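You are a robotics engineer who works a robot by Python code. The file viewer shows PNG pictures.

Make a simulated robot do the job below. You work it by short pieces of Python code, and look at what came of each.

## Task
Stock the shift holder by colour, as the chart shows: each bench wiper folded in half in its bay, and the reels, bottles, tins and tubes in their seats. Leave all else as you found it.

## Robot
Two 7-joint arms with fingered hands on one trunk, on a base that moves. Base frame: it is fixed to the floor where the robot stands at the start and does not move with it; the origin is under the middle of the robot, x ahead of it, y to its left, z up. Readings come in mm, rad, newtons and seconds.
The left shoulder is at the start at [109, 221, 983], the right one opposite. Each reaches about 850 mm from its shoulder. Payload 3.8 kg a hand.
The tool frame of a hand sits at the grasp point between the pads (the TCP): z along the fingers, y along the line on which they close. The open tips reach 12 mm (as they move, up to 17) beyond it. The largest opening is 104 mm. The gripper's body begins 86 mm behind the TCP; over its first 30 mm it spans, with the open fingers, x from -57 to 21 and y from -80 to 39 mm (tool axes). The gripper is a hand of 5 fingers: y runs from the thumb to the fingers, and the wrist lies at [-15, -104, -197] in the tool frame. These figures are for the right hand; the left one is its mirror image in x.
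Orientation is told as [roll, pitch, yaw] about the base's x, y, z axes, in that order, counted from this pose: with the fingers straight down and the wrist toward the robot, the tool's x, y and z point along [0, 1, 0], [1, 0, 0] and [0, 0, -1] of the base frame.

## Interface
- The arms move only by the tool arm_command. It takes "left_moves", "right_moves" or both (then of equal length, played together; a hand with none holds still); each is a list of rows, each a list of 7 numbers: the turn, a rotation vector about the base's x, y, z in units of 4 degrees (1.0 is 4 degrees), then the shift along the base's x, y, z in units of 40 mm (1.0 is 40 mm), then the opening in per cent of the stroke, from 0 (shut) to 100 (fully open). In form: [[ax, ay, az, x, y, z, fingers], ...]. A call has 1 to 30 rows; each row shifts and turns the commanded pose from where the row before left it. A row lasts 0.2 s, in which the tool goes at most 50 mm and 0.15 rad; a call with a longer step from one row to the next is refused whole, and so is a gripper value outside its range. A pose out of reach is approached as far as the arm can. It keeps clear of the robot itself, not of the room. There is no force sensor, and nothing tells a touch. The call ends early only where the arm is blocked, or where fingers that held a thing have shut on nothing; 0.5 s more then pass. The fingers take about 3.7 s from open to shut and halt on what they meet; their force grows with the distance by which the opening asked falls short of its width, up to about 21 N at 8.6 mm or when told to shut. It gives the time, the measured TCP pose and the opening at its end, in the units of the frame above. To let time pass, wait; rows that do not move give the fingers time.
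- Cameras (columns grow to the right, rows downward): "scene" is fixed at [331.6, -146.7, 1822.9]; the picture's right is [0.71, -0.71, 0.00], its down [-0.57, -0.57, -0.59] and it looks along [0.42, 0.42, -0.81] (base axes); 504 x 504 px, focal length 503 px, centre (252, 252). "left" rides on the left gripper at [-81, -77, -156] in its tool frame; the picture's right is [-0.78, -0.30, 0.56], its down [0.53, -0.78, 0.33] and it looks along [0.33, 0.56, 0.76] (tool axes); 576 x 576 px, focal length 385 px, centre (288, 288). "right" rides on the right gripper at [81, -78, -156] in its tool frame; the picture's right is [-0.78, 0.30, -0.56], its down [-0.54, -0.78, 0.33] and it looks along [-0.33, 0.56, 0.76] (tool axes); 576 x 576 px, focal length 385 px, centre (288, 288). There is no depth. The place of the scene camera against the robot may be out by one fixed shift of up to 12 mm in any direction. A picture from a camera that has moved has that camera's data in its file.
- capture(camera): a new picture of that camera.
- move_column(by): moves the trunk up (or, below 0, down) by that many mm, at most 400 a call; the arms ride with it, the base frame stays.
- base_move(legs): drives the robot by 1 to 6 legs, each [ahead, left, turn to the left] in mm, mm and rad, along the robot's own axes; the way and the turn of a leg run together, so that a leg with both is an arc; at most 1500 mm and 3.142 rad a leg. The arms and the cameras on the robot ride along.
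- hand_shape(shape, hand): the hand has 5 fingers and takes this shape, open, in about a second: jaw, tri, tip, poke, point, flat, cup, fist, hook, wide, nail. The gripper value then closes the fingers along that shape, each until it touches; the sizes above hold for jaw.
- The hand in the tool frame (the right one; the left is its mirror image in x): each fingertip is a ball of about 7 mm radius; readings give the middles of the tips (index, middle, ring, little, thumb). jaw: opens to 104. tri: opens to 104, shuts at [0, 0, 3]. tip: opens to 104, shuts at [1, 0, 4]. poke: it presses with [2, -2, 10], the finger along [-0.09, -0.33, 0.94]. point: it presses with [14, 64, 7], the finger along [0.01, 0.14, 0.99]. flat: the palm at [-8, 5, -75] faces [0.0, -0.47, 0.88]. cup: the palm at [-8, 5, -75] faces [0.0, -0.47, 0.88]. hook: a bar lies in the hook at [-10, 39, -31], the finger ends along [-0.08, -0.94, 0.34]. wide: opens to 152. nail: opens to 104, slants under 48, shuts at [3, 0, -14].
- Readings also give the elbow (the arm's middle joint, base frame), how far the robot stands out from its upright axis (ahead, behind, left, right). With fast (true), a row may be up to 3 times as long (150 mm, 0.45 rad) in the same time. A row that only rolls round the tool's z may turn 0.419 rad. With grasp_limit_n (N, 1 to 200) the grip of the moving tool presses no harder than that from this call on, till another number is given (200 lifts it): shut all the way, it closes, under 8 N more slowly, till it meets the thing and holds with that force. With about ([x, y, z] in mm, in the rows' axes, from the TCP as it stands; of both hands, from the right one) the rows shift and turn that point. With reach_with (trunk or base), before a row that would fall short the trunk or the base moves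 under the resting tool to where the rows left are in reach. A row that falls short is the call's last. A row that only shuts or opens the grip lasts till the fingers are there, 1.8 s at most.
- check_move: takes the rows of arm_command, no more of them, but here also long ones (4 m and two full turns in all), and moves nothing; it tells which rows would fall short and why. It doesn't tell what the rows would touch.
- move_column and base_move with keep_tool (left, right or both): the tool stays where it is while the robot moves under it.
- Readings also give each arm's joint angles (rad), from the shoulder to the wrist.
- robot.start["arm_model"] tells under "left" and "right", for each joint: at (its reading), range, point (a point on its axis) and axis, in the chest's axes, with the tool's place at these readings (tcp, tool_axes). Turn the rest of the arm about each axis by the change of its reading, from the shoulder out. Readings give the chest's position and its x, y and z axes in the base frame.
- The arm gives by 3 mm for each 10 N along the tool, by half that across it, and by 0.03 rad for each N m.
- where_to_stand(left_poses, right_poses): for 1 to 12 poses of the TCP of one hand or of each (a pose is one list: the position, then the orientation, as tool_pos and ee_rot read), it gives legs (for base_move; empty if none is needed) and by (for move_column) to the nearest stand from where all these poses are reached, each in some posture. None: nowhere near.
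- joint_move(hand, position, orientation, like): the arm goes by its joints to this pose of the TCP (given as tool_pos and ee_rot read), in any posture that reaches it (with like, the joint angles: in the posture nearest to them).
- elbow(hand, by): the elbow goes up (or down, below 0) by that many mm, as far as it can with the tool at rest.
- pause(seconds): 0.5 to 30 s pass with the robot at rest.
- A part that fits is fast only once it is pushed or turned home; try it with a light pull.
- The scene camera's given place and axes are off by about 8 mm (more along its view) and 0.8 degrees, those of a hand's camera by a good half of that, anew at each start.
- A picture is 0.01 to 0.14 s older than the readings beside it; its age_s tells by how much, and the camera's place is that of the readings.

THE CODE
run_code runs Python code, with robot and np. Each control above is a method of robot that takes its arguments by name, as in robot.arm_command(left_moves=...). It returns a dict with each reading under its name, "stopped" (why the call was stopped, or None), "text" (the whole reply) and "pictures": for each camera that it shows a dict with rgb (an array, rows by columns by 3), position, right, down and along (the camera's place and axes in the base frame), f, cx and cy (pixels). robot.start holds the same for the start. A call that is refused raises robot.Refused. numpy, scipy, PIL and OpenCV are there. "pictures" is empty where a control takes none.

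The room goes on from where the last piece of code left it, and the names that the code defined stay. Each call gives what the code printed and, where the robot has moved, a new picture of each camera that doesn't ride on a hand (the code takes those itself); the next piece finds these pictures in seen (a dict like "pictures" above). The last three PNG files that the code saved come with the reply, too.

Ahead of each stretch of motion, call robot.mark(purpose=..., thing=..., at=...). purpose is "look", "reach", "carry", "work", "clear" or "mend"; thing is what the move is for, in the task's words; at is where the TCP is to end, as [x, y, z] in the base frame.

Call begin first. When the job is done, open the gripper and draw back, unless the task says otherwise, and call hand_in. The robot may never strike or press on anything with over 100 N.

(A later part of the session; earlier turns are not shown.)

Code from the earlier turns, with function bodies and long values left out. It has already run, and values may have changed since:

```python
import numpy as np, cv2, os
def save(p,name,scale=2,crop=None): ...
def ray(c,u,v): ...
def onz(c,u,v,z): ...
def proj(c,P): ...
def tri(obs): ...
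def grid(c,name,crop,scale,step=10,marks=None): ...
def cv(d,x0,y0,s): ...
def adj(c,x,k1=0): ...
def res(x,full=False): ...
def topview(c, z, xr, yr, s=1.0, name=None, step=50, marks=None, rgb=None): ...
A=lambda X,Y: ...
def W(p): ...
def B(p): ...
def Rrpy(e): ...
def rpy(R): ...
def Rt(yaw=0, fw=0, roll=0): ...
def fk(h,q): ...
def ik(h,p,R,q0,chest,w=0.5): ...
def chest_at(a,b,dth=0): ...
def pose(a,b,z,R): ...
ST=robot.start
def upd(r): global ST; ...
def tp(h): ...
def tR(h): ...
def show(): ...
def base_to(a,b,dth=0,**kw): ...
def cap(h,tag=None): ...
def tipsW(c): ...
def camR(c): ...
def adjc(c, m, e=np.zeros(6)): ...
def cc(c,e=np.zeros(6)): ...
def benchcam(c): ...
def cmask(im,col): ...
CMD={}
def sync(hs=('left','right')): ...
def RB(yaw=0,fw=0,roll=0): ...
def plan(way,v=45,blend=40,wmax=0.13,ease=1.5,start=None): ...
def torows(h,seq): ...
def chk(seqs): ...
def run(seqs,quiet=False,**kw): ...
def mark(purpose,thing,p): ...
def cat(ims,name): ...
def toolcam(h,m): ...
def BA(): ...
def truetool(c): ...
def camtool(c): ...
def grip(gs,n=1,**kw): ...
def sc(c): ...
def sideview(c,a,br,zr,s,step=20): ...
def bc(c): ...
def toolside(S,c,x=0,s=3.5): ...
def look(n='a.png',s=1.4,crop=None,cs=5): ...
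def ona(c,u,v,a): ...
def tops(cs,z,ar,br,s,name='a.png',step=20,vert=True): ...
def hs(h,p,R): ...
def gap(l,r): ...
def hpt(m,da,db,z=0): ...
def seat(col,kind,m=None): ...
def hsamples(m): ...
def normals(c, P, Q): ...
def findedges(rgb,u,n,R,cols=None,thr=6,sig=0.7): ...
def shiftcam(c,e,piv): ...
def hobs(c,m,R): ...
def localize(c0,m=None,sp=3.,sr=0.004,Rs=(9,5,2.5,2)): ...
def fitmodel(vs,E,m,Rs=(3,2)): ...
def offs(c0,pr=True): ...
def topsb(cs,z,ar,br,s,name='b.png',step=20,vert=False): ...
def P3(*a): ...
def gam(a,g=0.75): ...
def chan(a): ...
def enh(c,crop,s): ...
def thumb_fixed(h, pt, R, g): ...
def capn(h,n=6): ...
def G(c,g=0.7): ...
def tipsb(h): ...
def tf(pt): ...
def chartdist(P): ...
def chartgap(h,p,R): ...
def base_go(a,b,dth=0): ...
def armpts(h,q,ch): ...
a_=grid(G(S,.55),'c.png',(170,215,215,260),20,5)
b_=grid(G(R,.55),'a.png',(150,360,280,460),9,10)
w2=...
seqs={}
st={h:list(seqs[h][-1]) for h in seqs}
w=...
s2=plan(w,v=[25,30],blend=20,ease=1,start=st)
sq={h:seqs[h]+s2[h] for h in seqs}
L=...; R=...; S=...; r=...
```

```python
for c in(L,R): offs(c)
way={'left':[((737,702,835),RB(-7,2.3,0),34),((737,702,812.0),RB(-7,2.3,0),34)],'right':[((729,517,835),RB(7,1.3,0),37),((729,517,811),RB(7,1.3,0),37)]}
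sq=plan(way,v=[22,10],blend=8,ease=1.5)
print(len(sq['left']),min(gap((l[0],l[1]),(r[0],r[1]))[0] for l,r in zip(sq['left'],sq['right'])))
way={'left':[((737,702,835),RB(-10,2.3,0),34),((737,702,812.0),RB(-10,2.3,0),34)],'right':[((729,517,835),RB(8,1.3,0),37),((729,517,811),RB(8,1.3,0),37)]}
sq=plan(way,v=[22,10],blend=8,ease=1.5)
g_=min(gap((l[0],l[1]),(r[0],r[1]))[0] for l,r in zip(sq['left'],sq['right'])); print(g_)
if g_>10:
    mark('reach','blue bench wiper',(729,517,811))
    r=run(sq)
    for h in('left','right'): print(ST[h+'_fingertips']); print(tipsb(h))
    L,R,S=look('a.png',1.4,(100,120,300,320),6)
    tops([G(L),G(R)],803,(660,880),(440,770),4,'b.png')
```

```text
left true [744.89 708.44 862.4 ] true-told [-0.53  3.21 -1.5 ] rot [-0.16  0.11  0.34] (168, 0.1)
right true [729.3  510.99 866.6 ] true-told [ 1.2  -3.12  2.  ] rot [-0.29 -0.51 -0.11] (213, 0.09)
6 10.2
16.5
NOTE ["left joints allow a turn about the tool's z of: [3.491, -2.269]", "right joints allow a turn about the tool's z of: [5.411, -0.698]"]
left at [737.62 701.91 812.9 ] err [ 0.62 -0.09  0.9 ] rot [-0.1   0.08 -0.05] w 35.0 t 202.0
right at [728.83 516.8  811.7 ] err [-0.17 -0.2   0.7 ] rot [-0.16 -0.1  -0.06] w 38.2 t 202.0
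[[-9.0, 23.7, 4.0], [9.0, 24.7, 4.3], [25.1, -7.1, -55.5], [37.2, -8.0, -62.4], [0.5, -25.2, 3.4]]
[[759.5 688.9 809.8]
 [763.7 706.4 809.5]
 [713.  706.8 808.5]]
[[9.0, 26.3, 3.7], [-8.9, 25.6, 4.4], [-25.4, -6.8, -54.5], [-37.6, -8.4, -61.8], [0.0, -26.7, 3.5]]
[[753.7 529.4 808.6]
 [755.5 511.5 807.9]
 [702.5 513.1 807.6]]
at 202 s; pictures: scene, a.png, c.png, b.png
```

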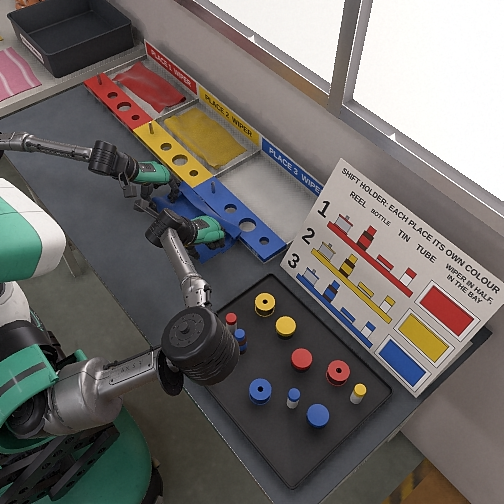

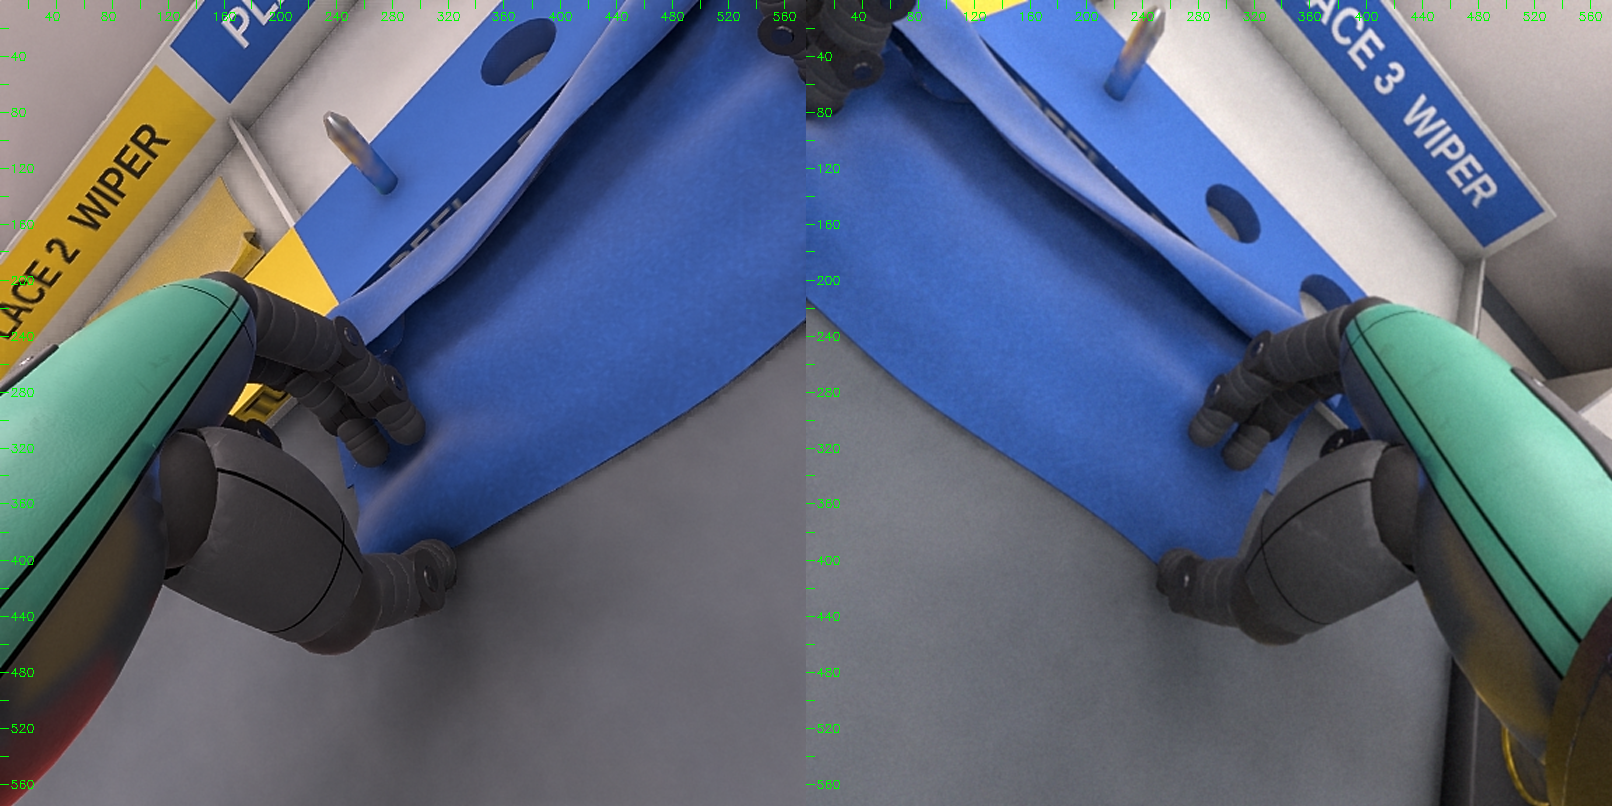

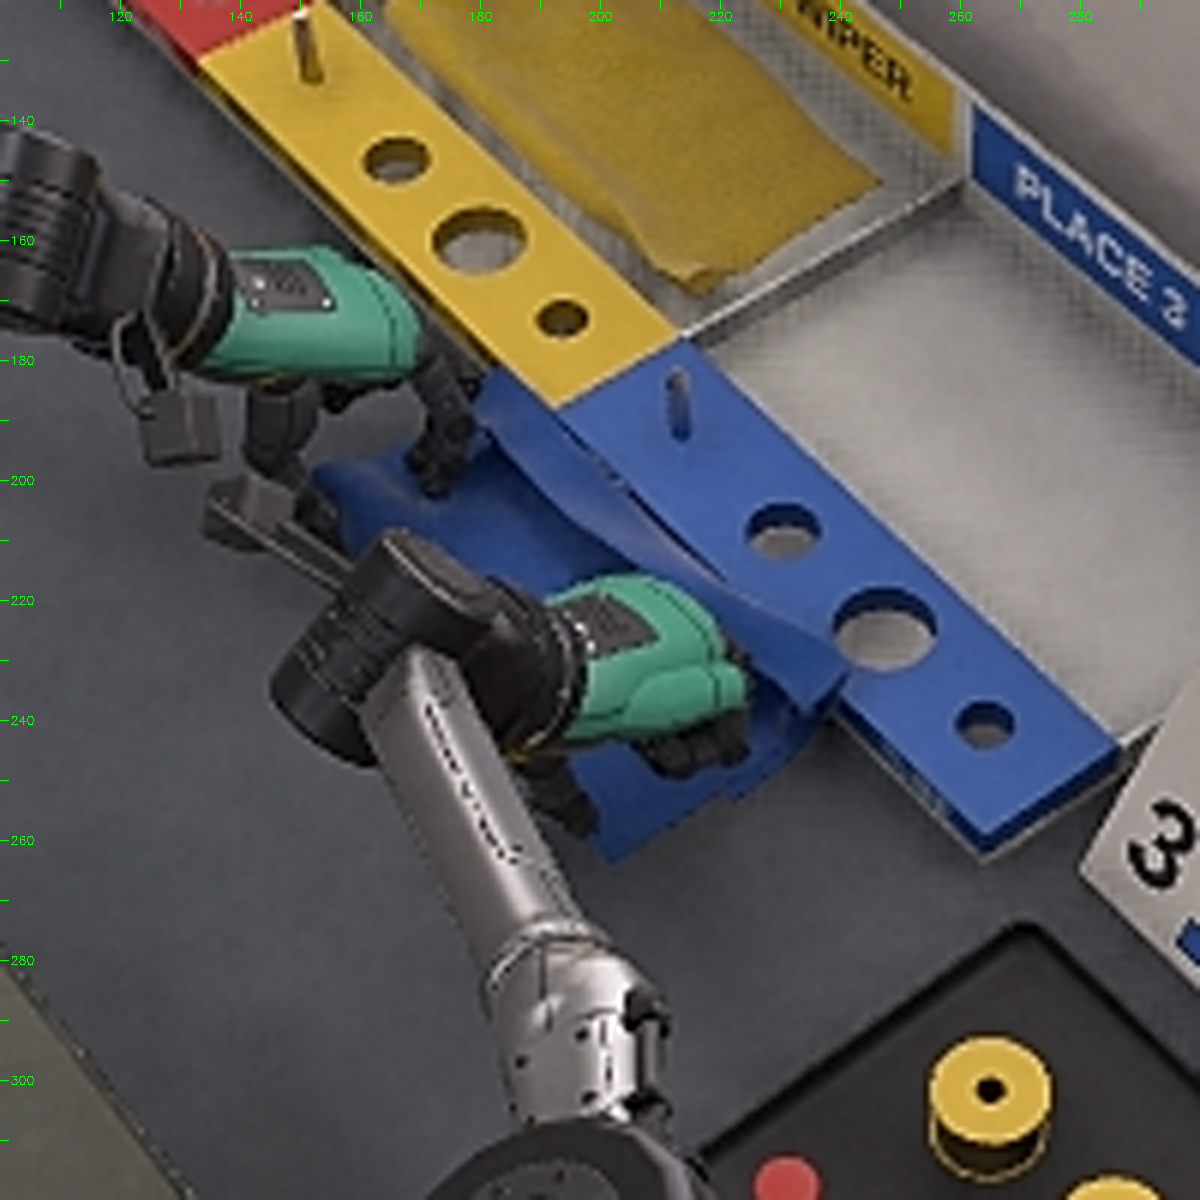

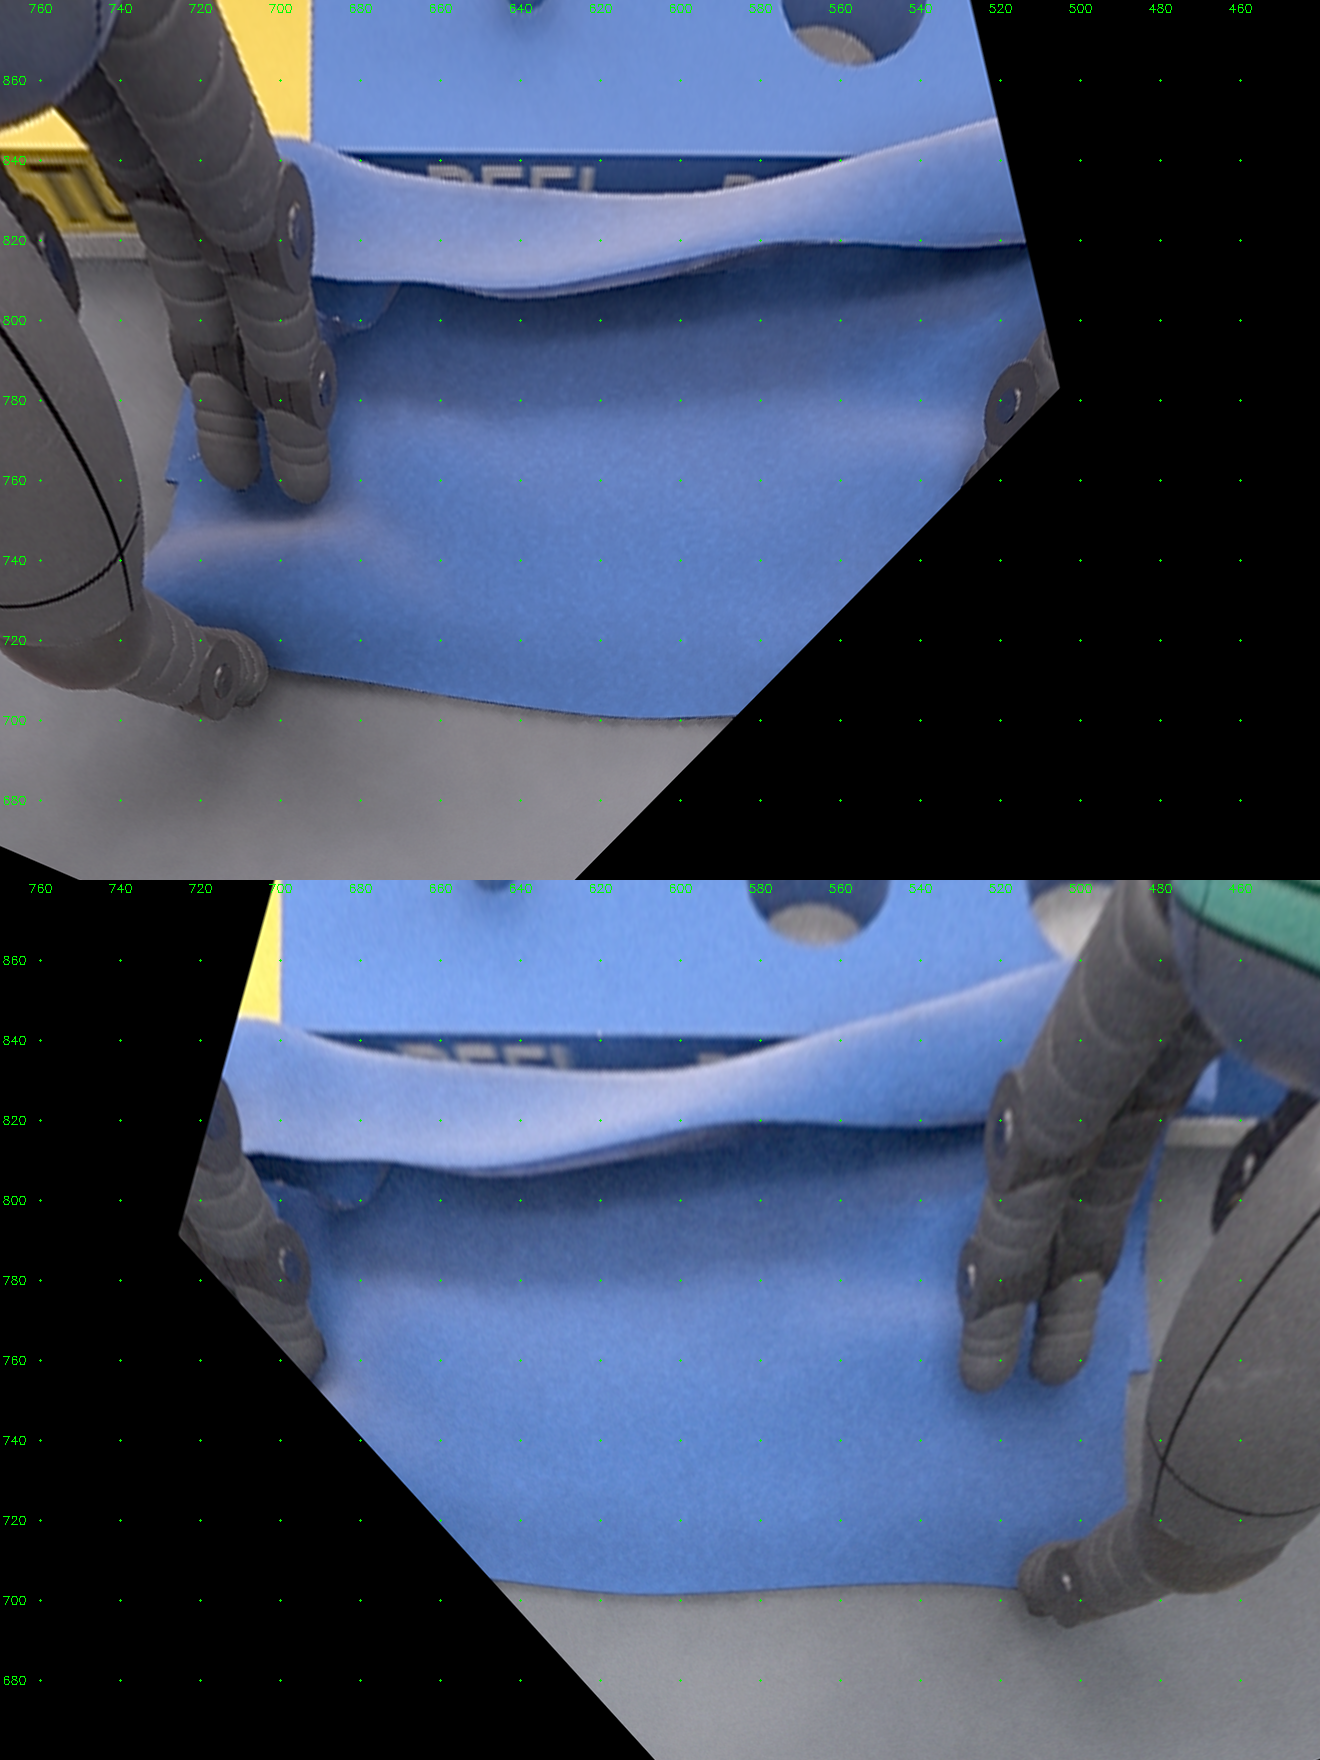

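```python
pl=np.array([737,702,811.2]);pr=np.array([729,517,810.0]);Rl=RB(-10,1.8,0);Rr=RB(8,0.5,0)
sq={'left':[(pl,Rl,34)]+[(pl,Rl,0)]*2,'right':[(pr,Rr,37)]+[(pr,Rr,0)]*2}
r=run(sq)
for h in('left','right'): print(ST[h+'_fingertips']); print(tipsb(h))
L,R,S=look('a.png',1.4,(100,120,300,320),6)
tops([G(L),G(R)],803,(660,880),(440,770),4,'b.png')
```

```text
NOTE ["left joints allow a turn about the tool's z of: [3.491, -2.269]", "right joints allow a turn about the tool's z of: [5.411, -0.698]"]
left at [737.51 701.99 813.7 ] err [ 0.51 -0.01  2.5 ] rot [ 0.04 -0.1  -0.16] w 0.0 t 204.9
right at [728.41 517.96 813.1 ] err [-0.59  0.96  3.1 ] rot [-0.06 -0.43  0.06] w 0.0 t 204.9
[[-8.7, -0.4, 3.0], [8.2, 1.2, 4.7], [24.1, -6.3, -61.8], [36.3, -8.5, -66.4], [0.0, -12.1, 5.3]]
[[735.7 693.5 810.7]
 [740.3 709.8 809.1]
 [725.8 704.1 808. ]]
[[9.1, 4.0, 4.9], [-8.4, 4.7, 4.8], [-25.1, -7.6, -61.6], [-36.7, -7.0, -67.3], [0.4, -8.7, 2.8]]
[[731.2 527.5 808.2]
 [734.3 510.3 808.4]
 [719.8 517.1 810.2]]
at 205 s; pictures: scene, a.png, c.png, b.png
```

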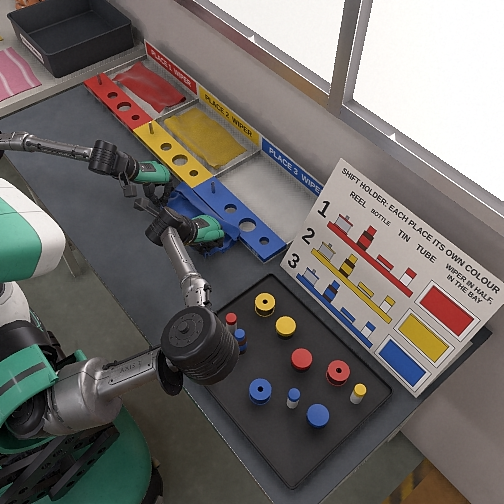

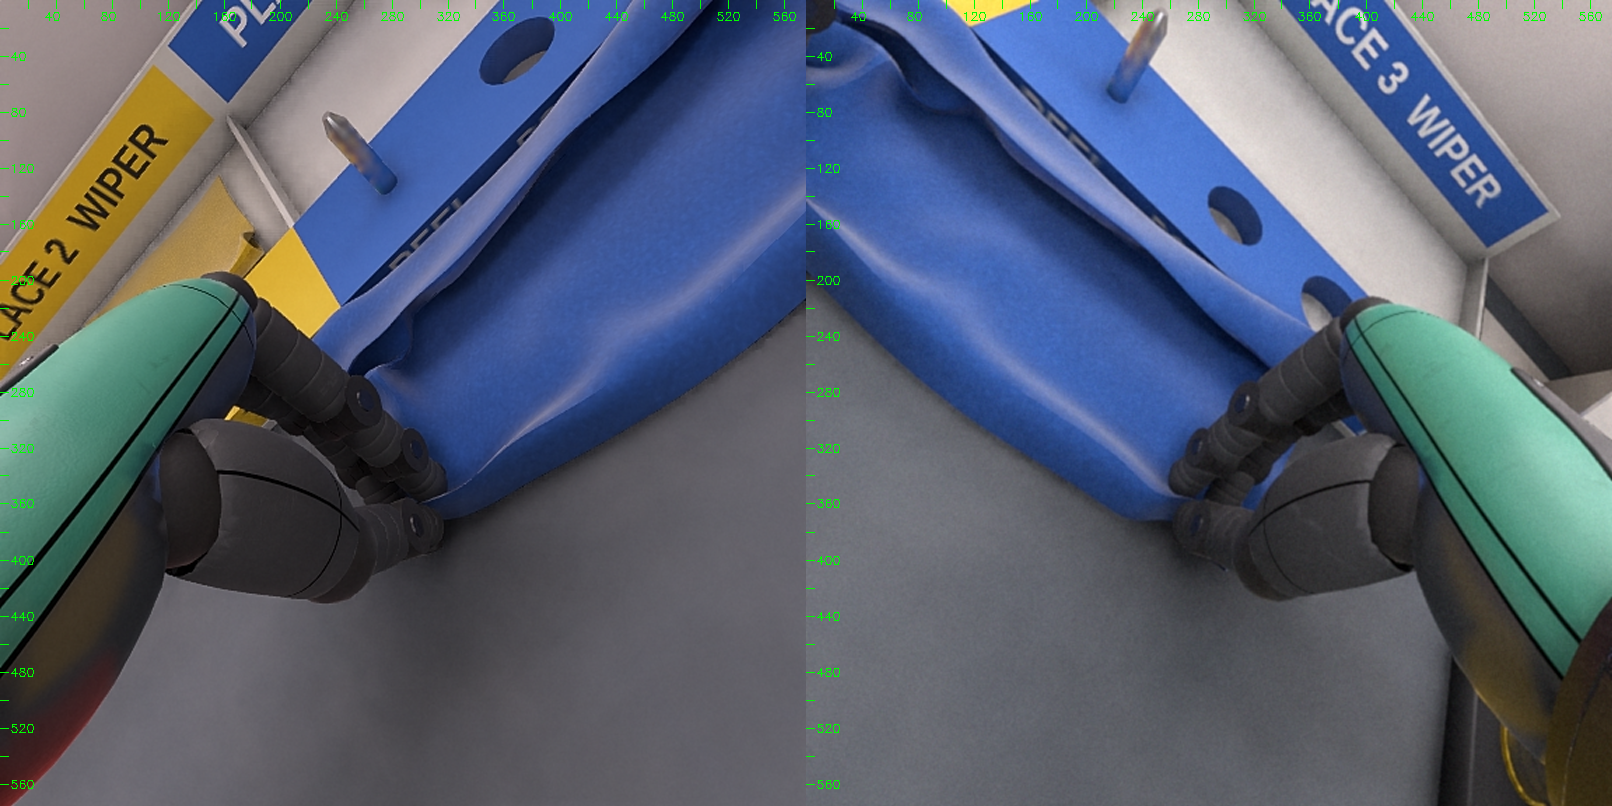

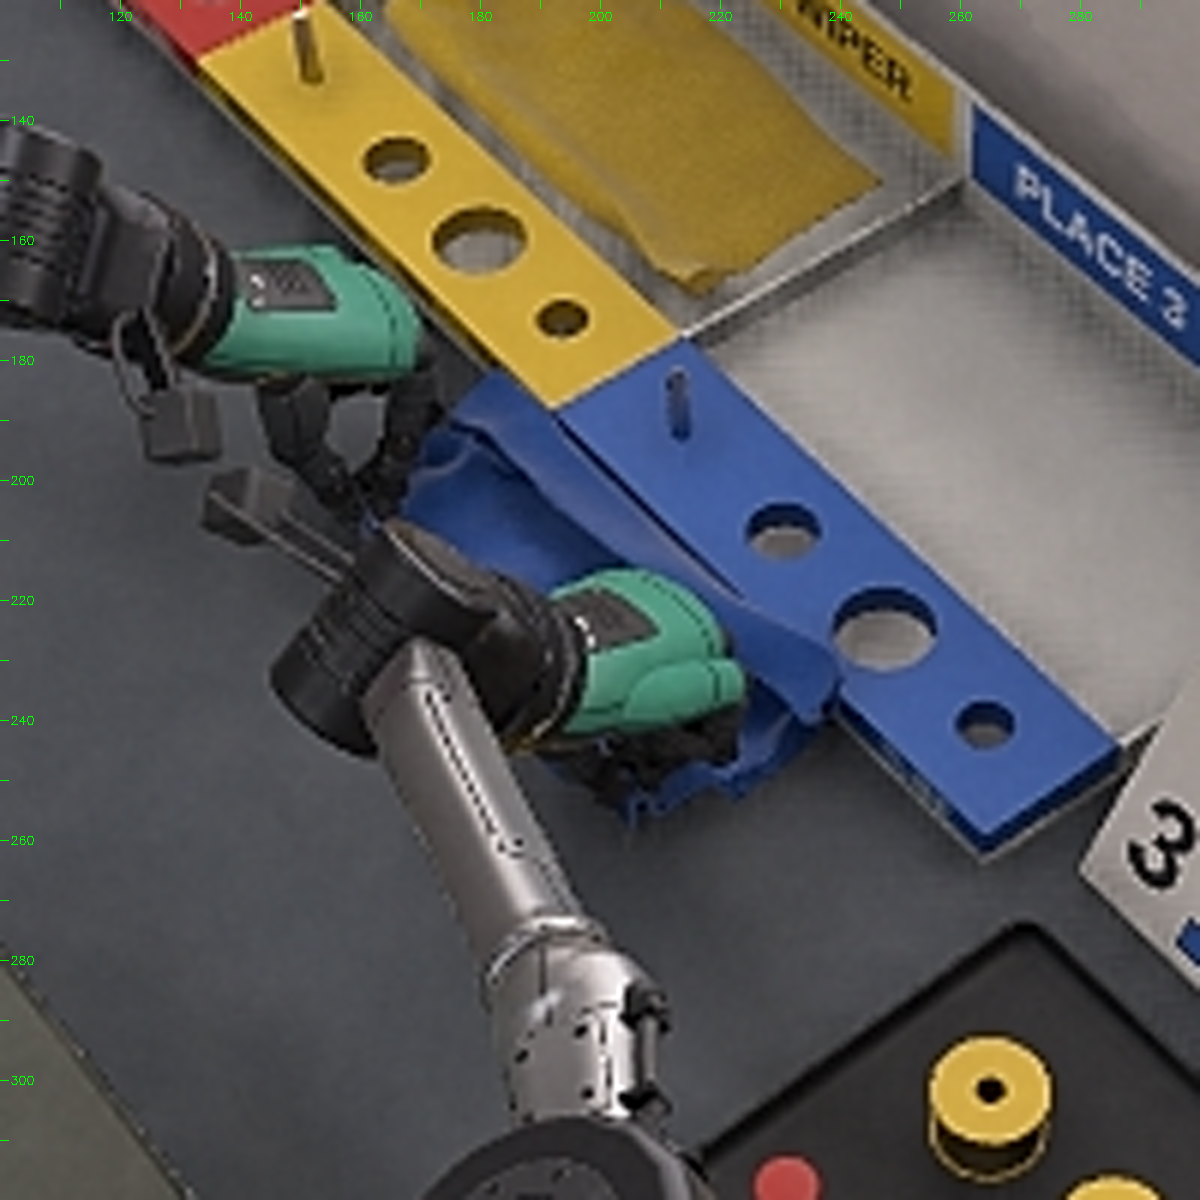

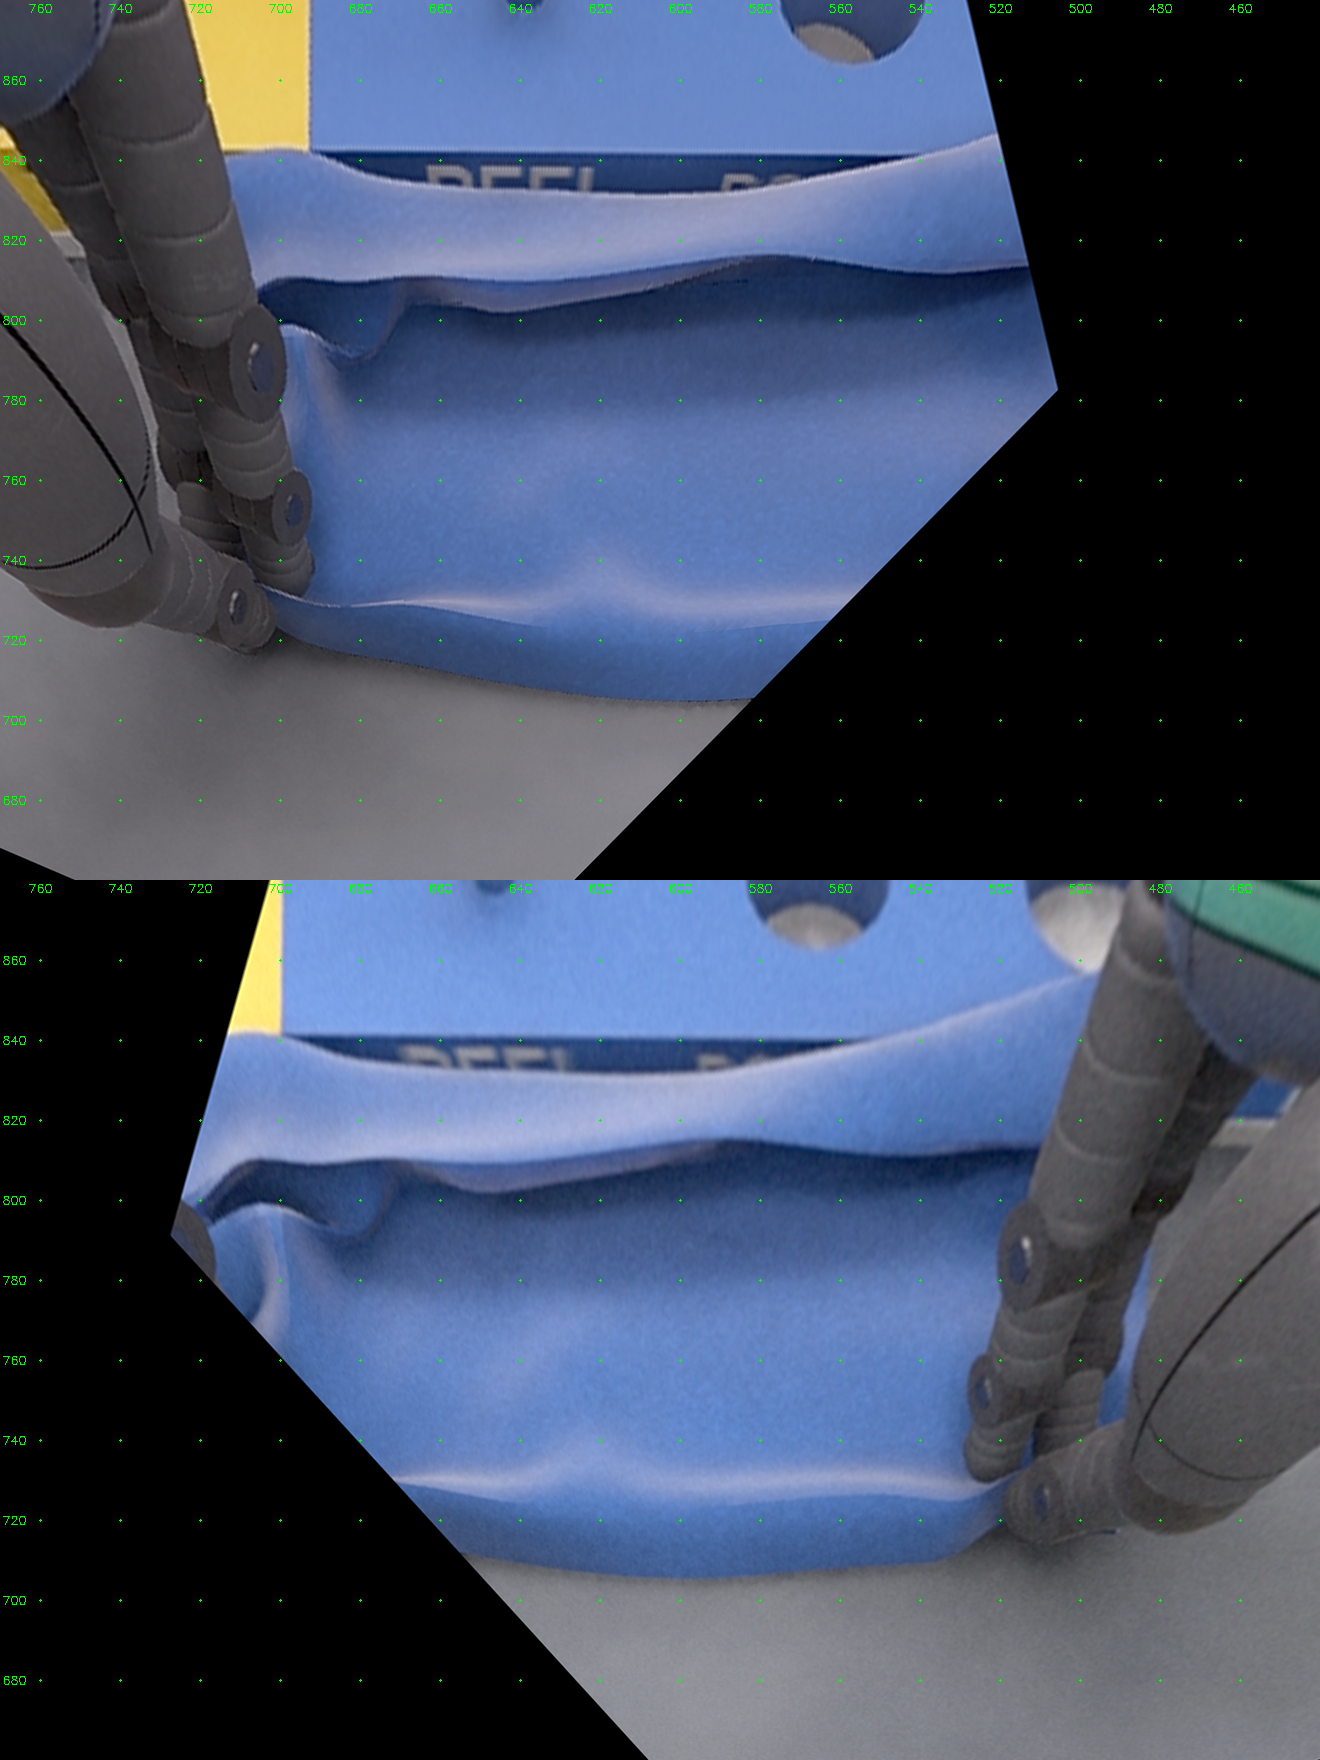

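```python
import inspect,time
show()
```

```text
t 204.9 base [163.25 546.23] 0.15
left [737.51 701.99 813.7 ] [  0.06  -1.89 -10.16] w 0.0 q [ 1.89  1.06 -1.45  2.1   1.06 -1.22  0.93] el [ 440. 1003.  978.]
right [728.41 517.96 813.1 ] [-0.11 -0.92  8.06] w 0.0 q [ 2.44  0.54 -2.02  1.97 -1.92  1.07 -1.71] el [ 509.  194. 1099.]
at 205 s; pictures: none, as the robot has not moved
```

```python
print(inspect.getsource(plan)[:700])
L,R_,S=look('a.png',1.4,(200,20,420,240),4)
print(tipsb('left'),tipsb('right'))
print({h:(CMD[h][0],np.degrees(rpy(CMD[h][1])),CMD[h][2]) for h in CMD})
grid(S,'b.png',(0,0,504,504),2,20)
```

```text
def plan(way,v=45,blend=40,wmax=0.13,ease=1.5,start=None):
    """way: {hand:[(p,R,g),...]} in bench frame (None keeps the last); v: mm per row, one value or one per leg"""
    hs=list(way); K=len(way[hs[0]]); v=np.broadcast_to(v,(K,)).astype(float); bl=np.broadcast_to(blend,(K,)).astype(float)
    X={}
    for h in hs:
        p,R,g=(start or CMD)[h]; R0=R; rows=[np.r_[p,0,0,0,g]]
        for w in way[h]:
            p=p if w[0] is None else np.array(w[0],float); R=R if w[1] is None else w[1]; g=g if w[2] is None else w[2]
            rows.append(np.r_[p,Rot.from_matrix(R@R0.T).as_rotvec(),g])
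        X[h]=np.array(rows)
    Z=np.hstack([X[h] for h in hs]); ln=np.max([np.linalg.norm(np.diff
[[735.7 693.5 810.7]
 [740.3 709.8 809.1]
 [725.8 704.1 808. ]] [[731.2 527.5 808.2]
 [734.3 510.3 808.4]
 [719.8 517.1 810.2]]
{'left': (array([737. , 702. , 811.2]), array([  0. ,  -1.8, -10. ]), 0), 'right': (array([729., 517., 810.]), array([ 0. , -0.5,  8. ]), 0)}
at 205 s; pictures: a.png, c.png, b.png
```

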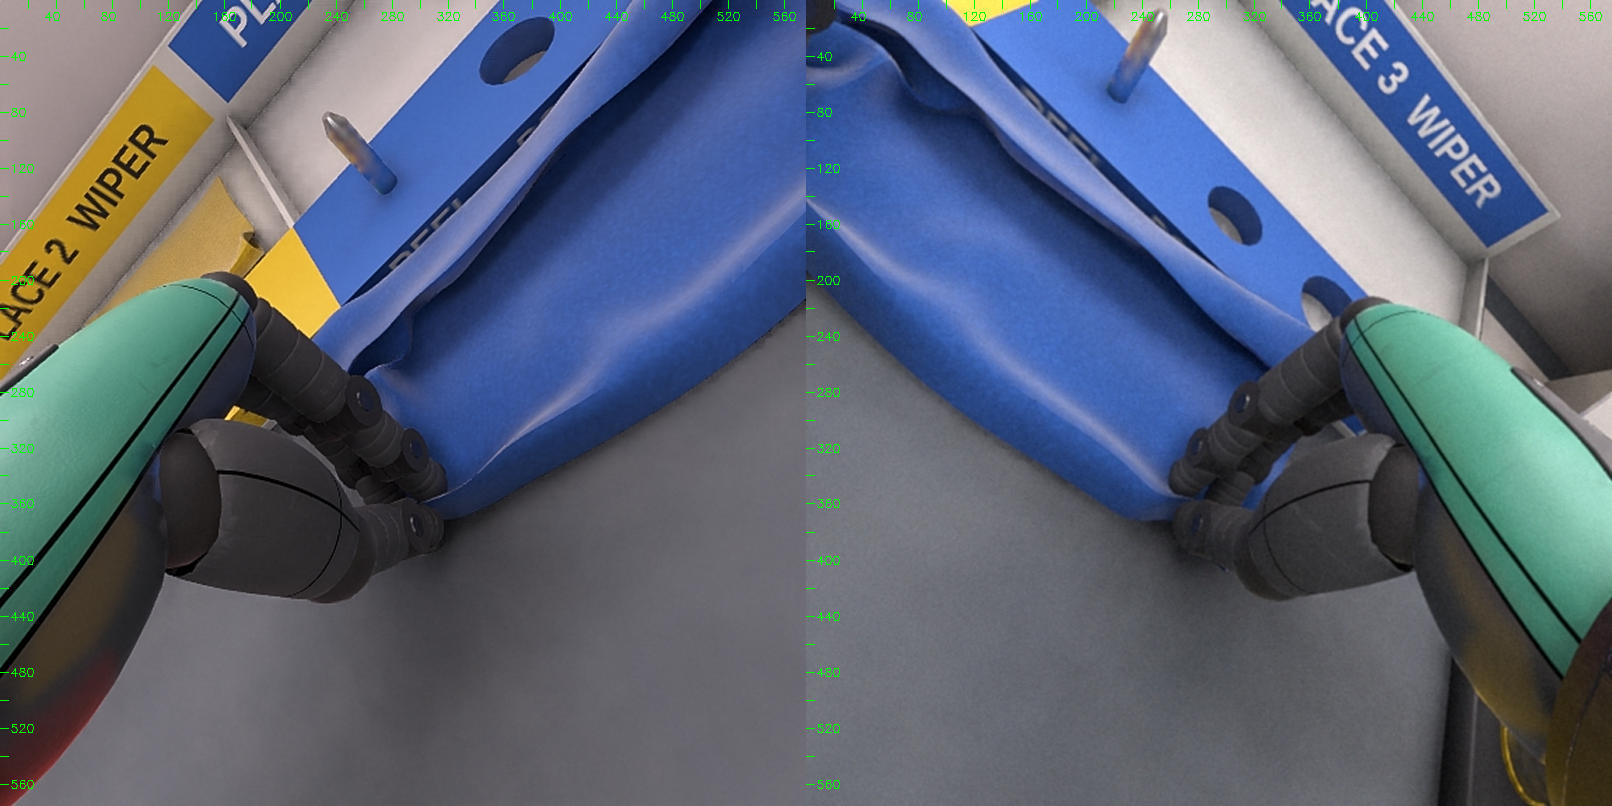

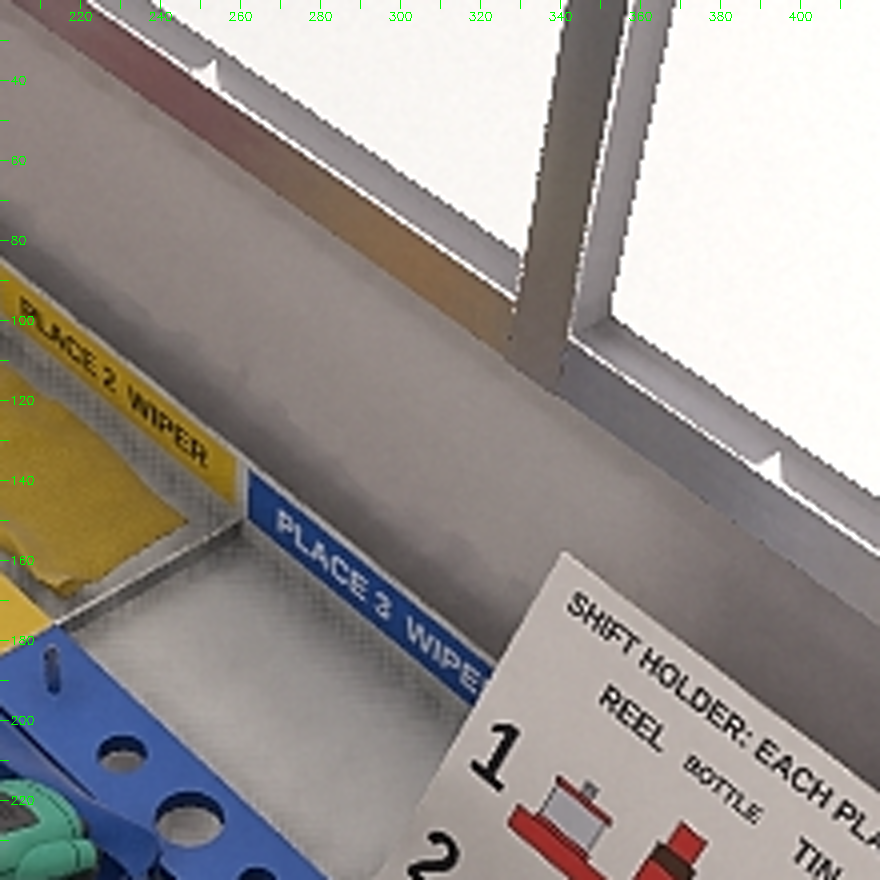

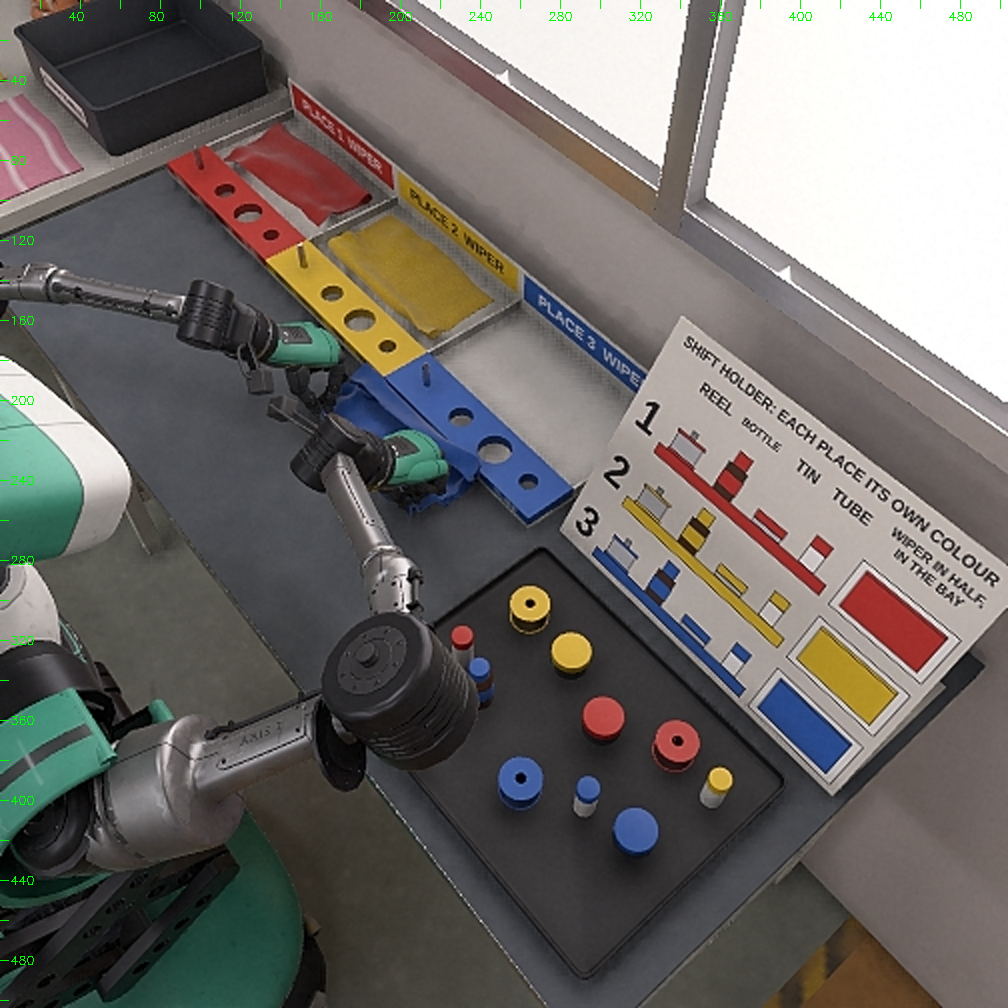

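```python
way={'left':[((737,702,840),None,0),((745,696,950),RB(-10,4,0),0)],
     'right':[((729,517,839),None,0),((741,511,947),RB(6,4,0),0)]}
sq=plan(way,v=[12,28],blend=15)
chk(sq)
print([gap(sq['left'][i],sq['right'][i])[0] for i in range(len(sq['left']))])
mark('carry','blue wiper',(743,603,950))
run(sq)
L,R_,S=look('a.png',1.4,(110,110,330,330),4)
print(tipsb('left'),tipsb('right'))
```

```text
8 rows: every row is in reach
left fingertips at the last pose, as now bent (base frame): [[812.0, 607.0, 946.0], [817.0, 622.0, 946.0], [809.0, 641.0, 1012.0], [811.0, 653.0, 1017.0], [802.0, 618.0, 945.0]]
right fingertips at the last pose, as now bent (base frame): [[794.0, 440.0, 942.0], [795.0, 423.0, 942.0], [778.0, 406.0, 1009.0], [778.0, 395.0, 1014.0], [781.0, 432.0, 943.0]]
[np.float64(16.1), np.float64(16.1), np.float64(16.1), np.float64(15.9), np.float64(15.6), np.float64(15.4), np.float64(15.1), np.float64(15.1)]
NOTE ["left joints allow a turn about the tool's z of: [2.443, -2.618]", "right joints allow a turn about the tool's z of: [2.094, -0.698]"]
left at [745.61 696.6  949.4 ] err [ 0.61  0.6  -0.6 ] rot [ 0.05 -0.02 -0.04] w 0.0 t 207.0
right at [740.85 510.51 946.7 ] err [-0.15 -0.49 -0.3 ] rot [-0.15  0.32  0.05] w 0.0 t 207.0
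[[743.7 688.6 946.3]
 [748.5 704.4 944.8]
 [734.1 698.6 943.3]] [[745.3 521.  941.7]
 [738.9 500.9 946. ]
 [734.  509.9 944. ]]
at 207 s; pictures: scene, a.png, c.png
```

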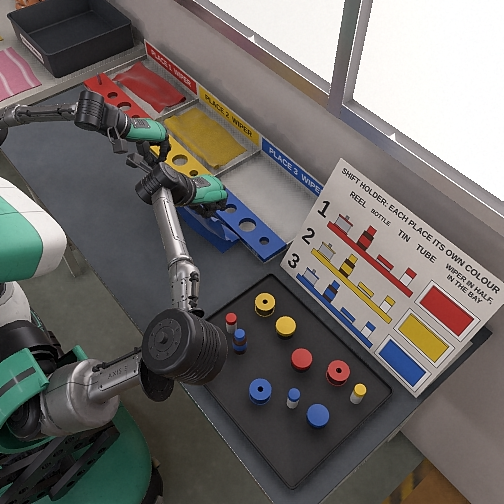

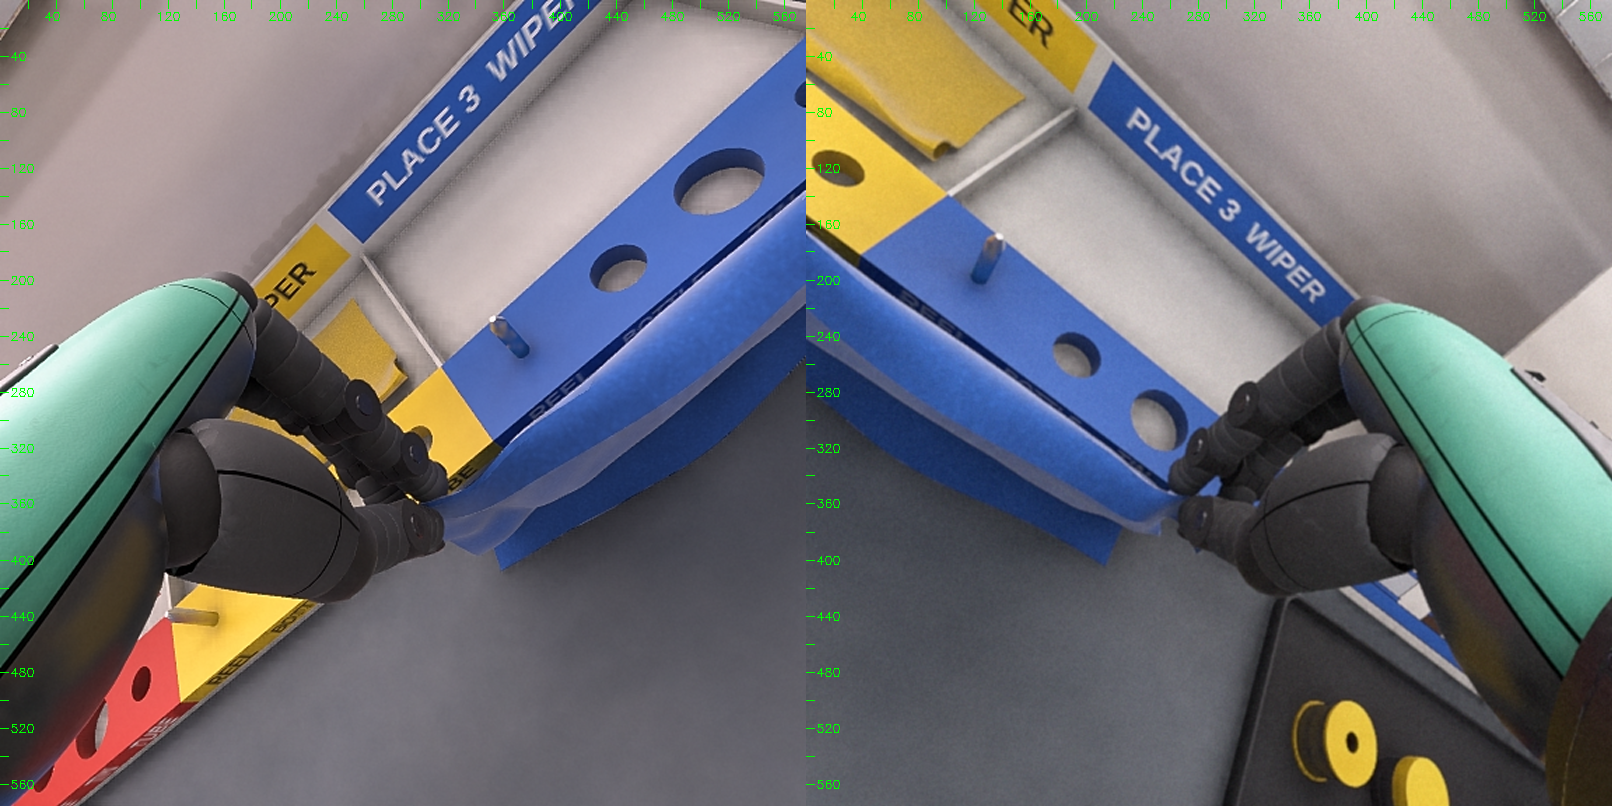

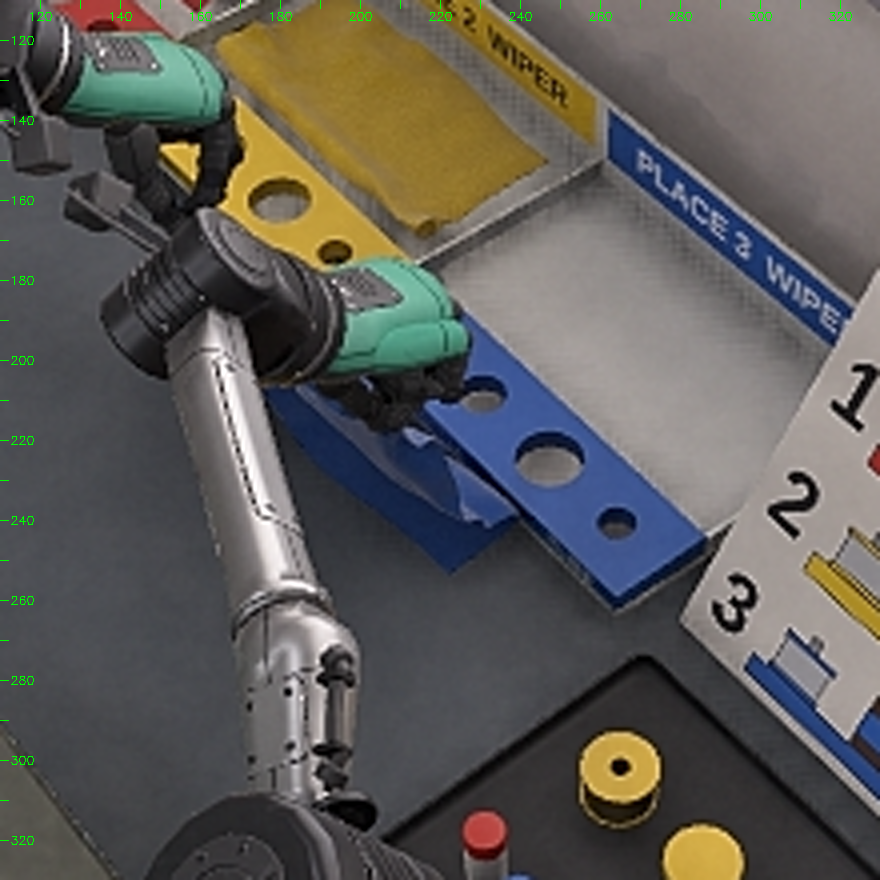

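```python
for a,z,fw in [(800,1085,8),(880,1085,12),(900,1016,12),(960,950,18),(1025,885,22),(990,870,12),(962,838,2)]:
    l=(np.array([a+2,631,z+1.5]),RB(-12,fw,0)); r=(np.array([a,445,z-1.5]),RB(4,fw,0))
    print(a,z,fw,gap(l,r)[0],chartgap('right',*r))
way={'left':[((752,692,1030),RB(-10.5,7,0),0),((790,655,1088),RB(-12,9,0),0)],
     'right':[((749,507,1027),RB(5.5,7,0),0),((788,470,1085),RB(4,9,0),0)]}
sq=plan(way,v=[30,30],blend=40)
chk(sq)
print([float(gap(sq['left'][i],sq['right'][i])[0]) for i in range(len(sq['left']))])
```

```text
800 1085 8 19.6 (178.7, 8)
880 1085 12 22.4 (119.9, 8)
900 1016 12 22.4 (81.7, 8)
960 950 18 26.2 (31.7, 6)
1025 885 22 28.6 (21.8, 5)
990 870 12 22.4 (20.8, 5)
962 838 2 15.3 (22.4, 5)
7 rows: every row is in reach
left fingertips at the last pose, as now bent (base frame): [[851.0, 561.0, 1084.0], [858.0, 577.0, 1084.0], [847.0, 598.0, 1152.0], [849.0, 610.0, 1157.0], [844.0, 573.0, 1082.0]]
right fingertips at the last pose, as now bent (base frame): [[838.0, 394.0, 1081.0], [829.0, 377.0, 1084.0], [817.0, 361.0, 1149.0], [814.0, 349.0, 1153.0], [826.0, 386.0, 1081.0]]
[15.3, 16.1, 16.9, 17.7, 18.4, 19.1, 19.3]
at 207 s; pictures: scene
```

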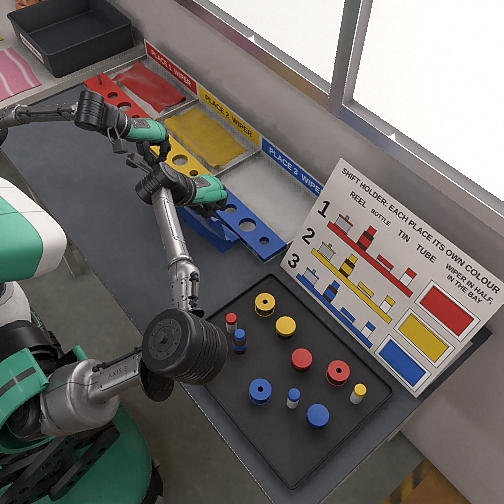

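```python
mark('carry','blue wiper',(789,562,1086))
run(sq)
L,R_,S=look('a.png',1.4,(110,90,330,310),4)
print(tipsb('left'),tipsb('right'))
```

```text
NOTE ["left joints allow a turn about the tool's z of: [1.745, -1.745]", "right joints allow a turn about the tool's z of: [1.571, -0.524]"]
left at [ 791.02  655.38 1086.9 ] err [ 1.02  0.38 -1.1 ] rot [0.19 0.08 0.26] w 0.0 t 209.2
right at [ 787.9   469.86 1085.3 ] err [-0.1  -0.14  0.3 ] rot [-0.01  0.12  0.05] w 0.0 t 209.2
[[ 789.1  647.4 1083.7]
 [ 793.   663.7 1083.7]
 [ 780.1  657.7 1079.8]] [[ 793.1  480.3 1080.9]
 [ 785.7  460.4 1084.3]
 [ 781.4  469.5 1081.9]]
at 210 s; pictures: scene, a.png, c.png
```

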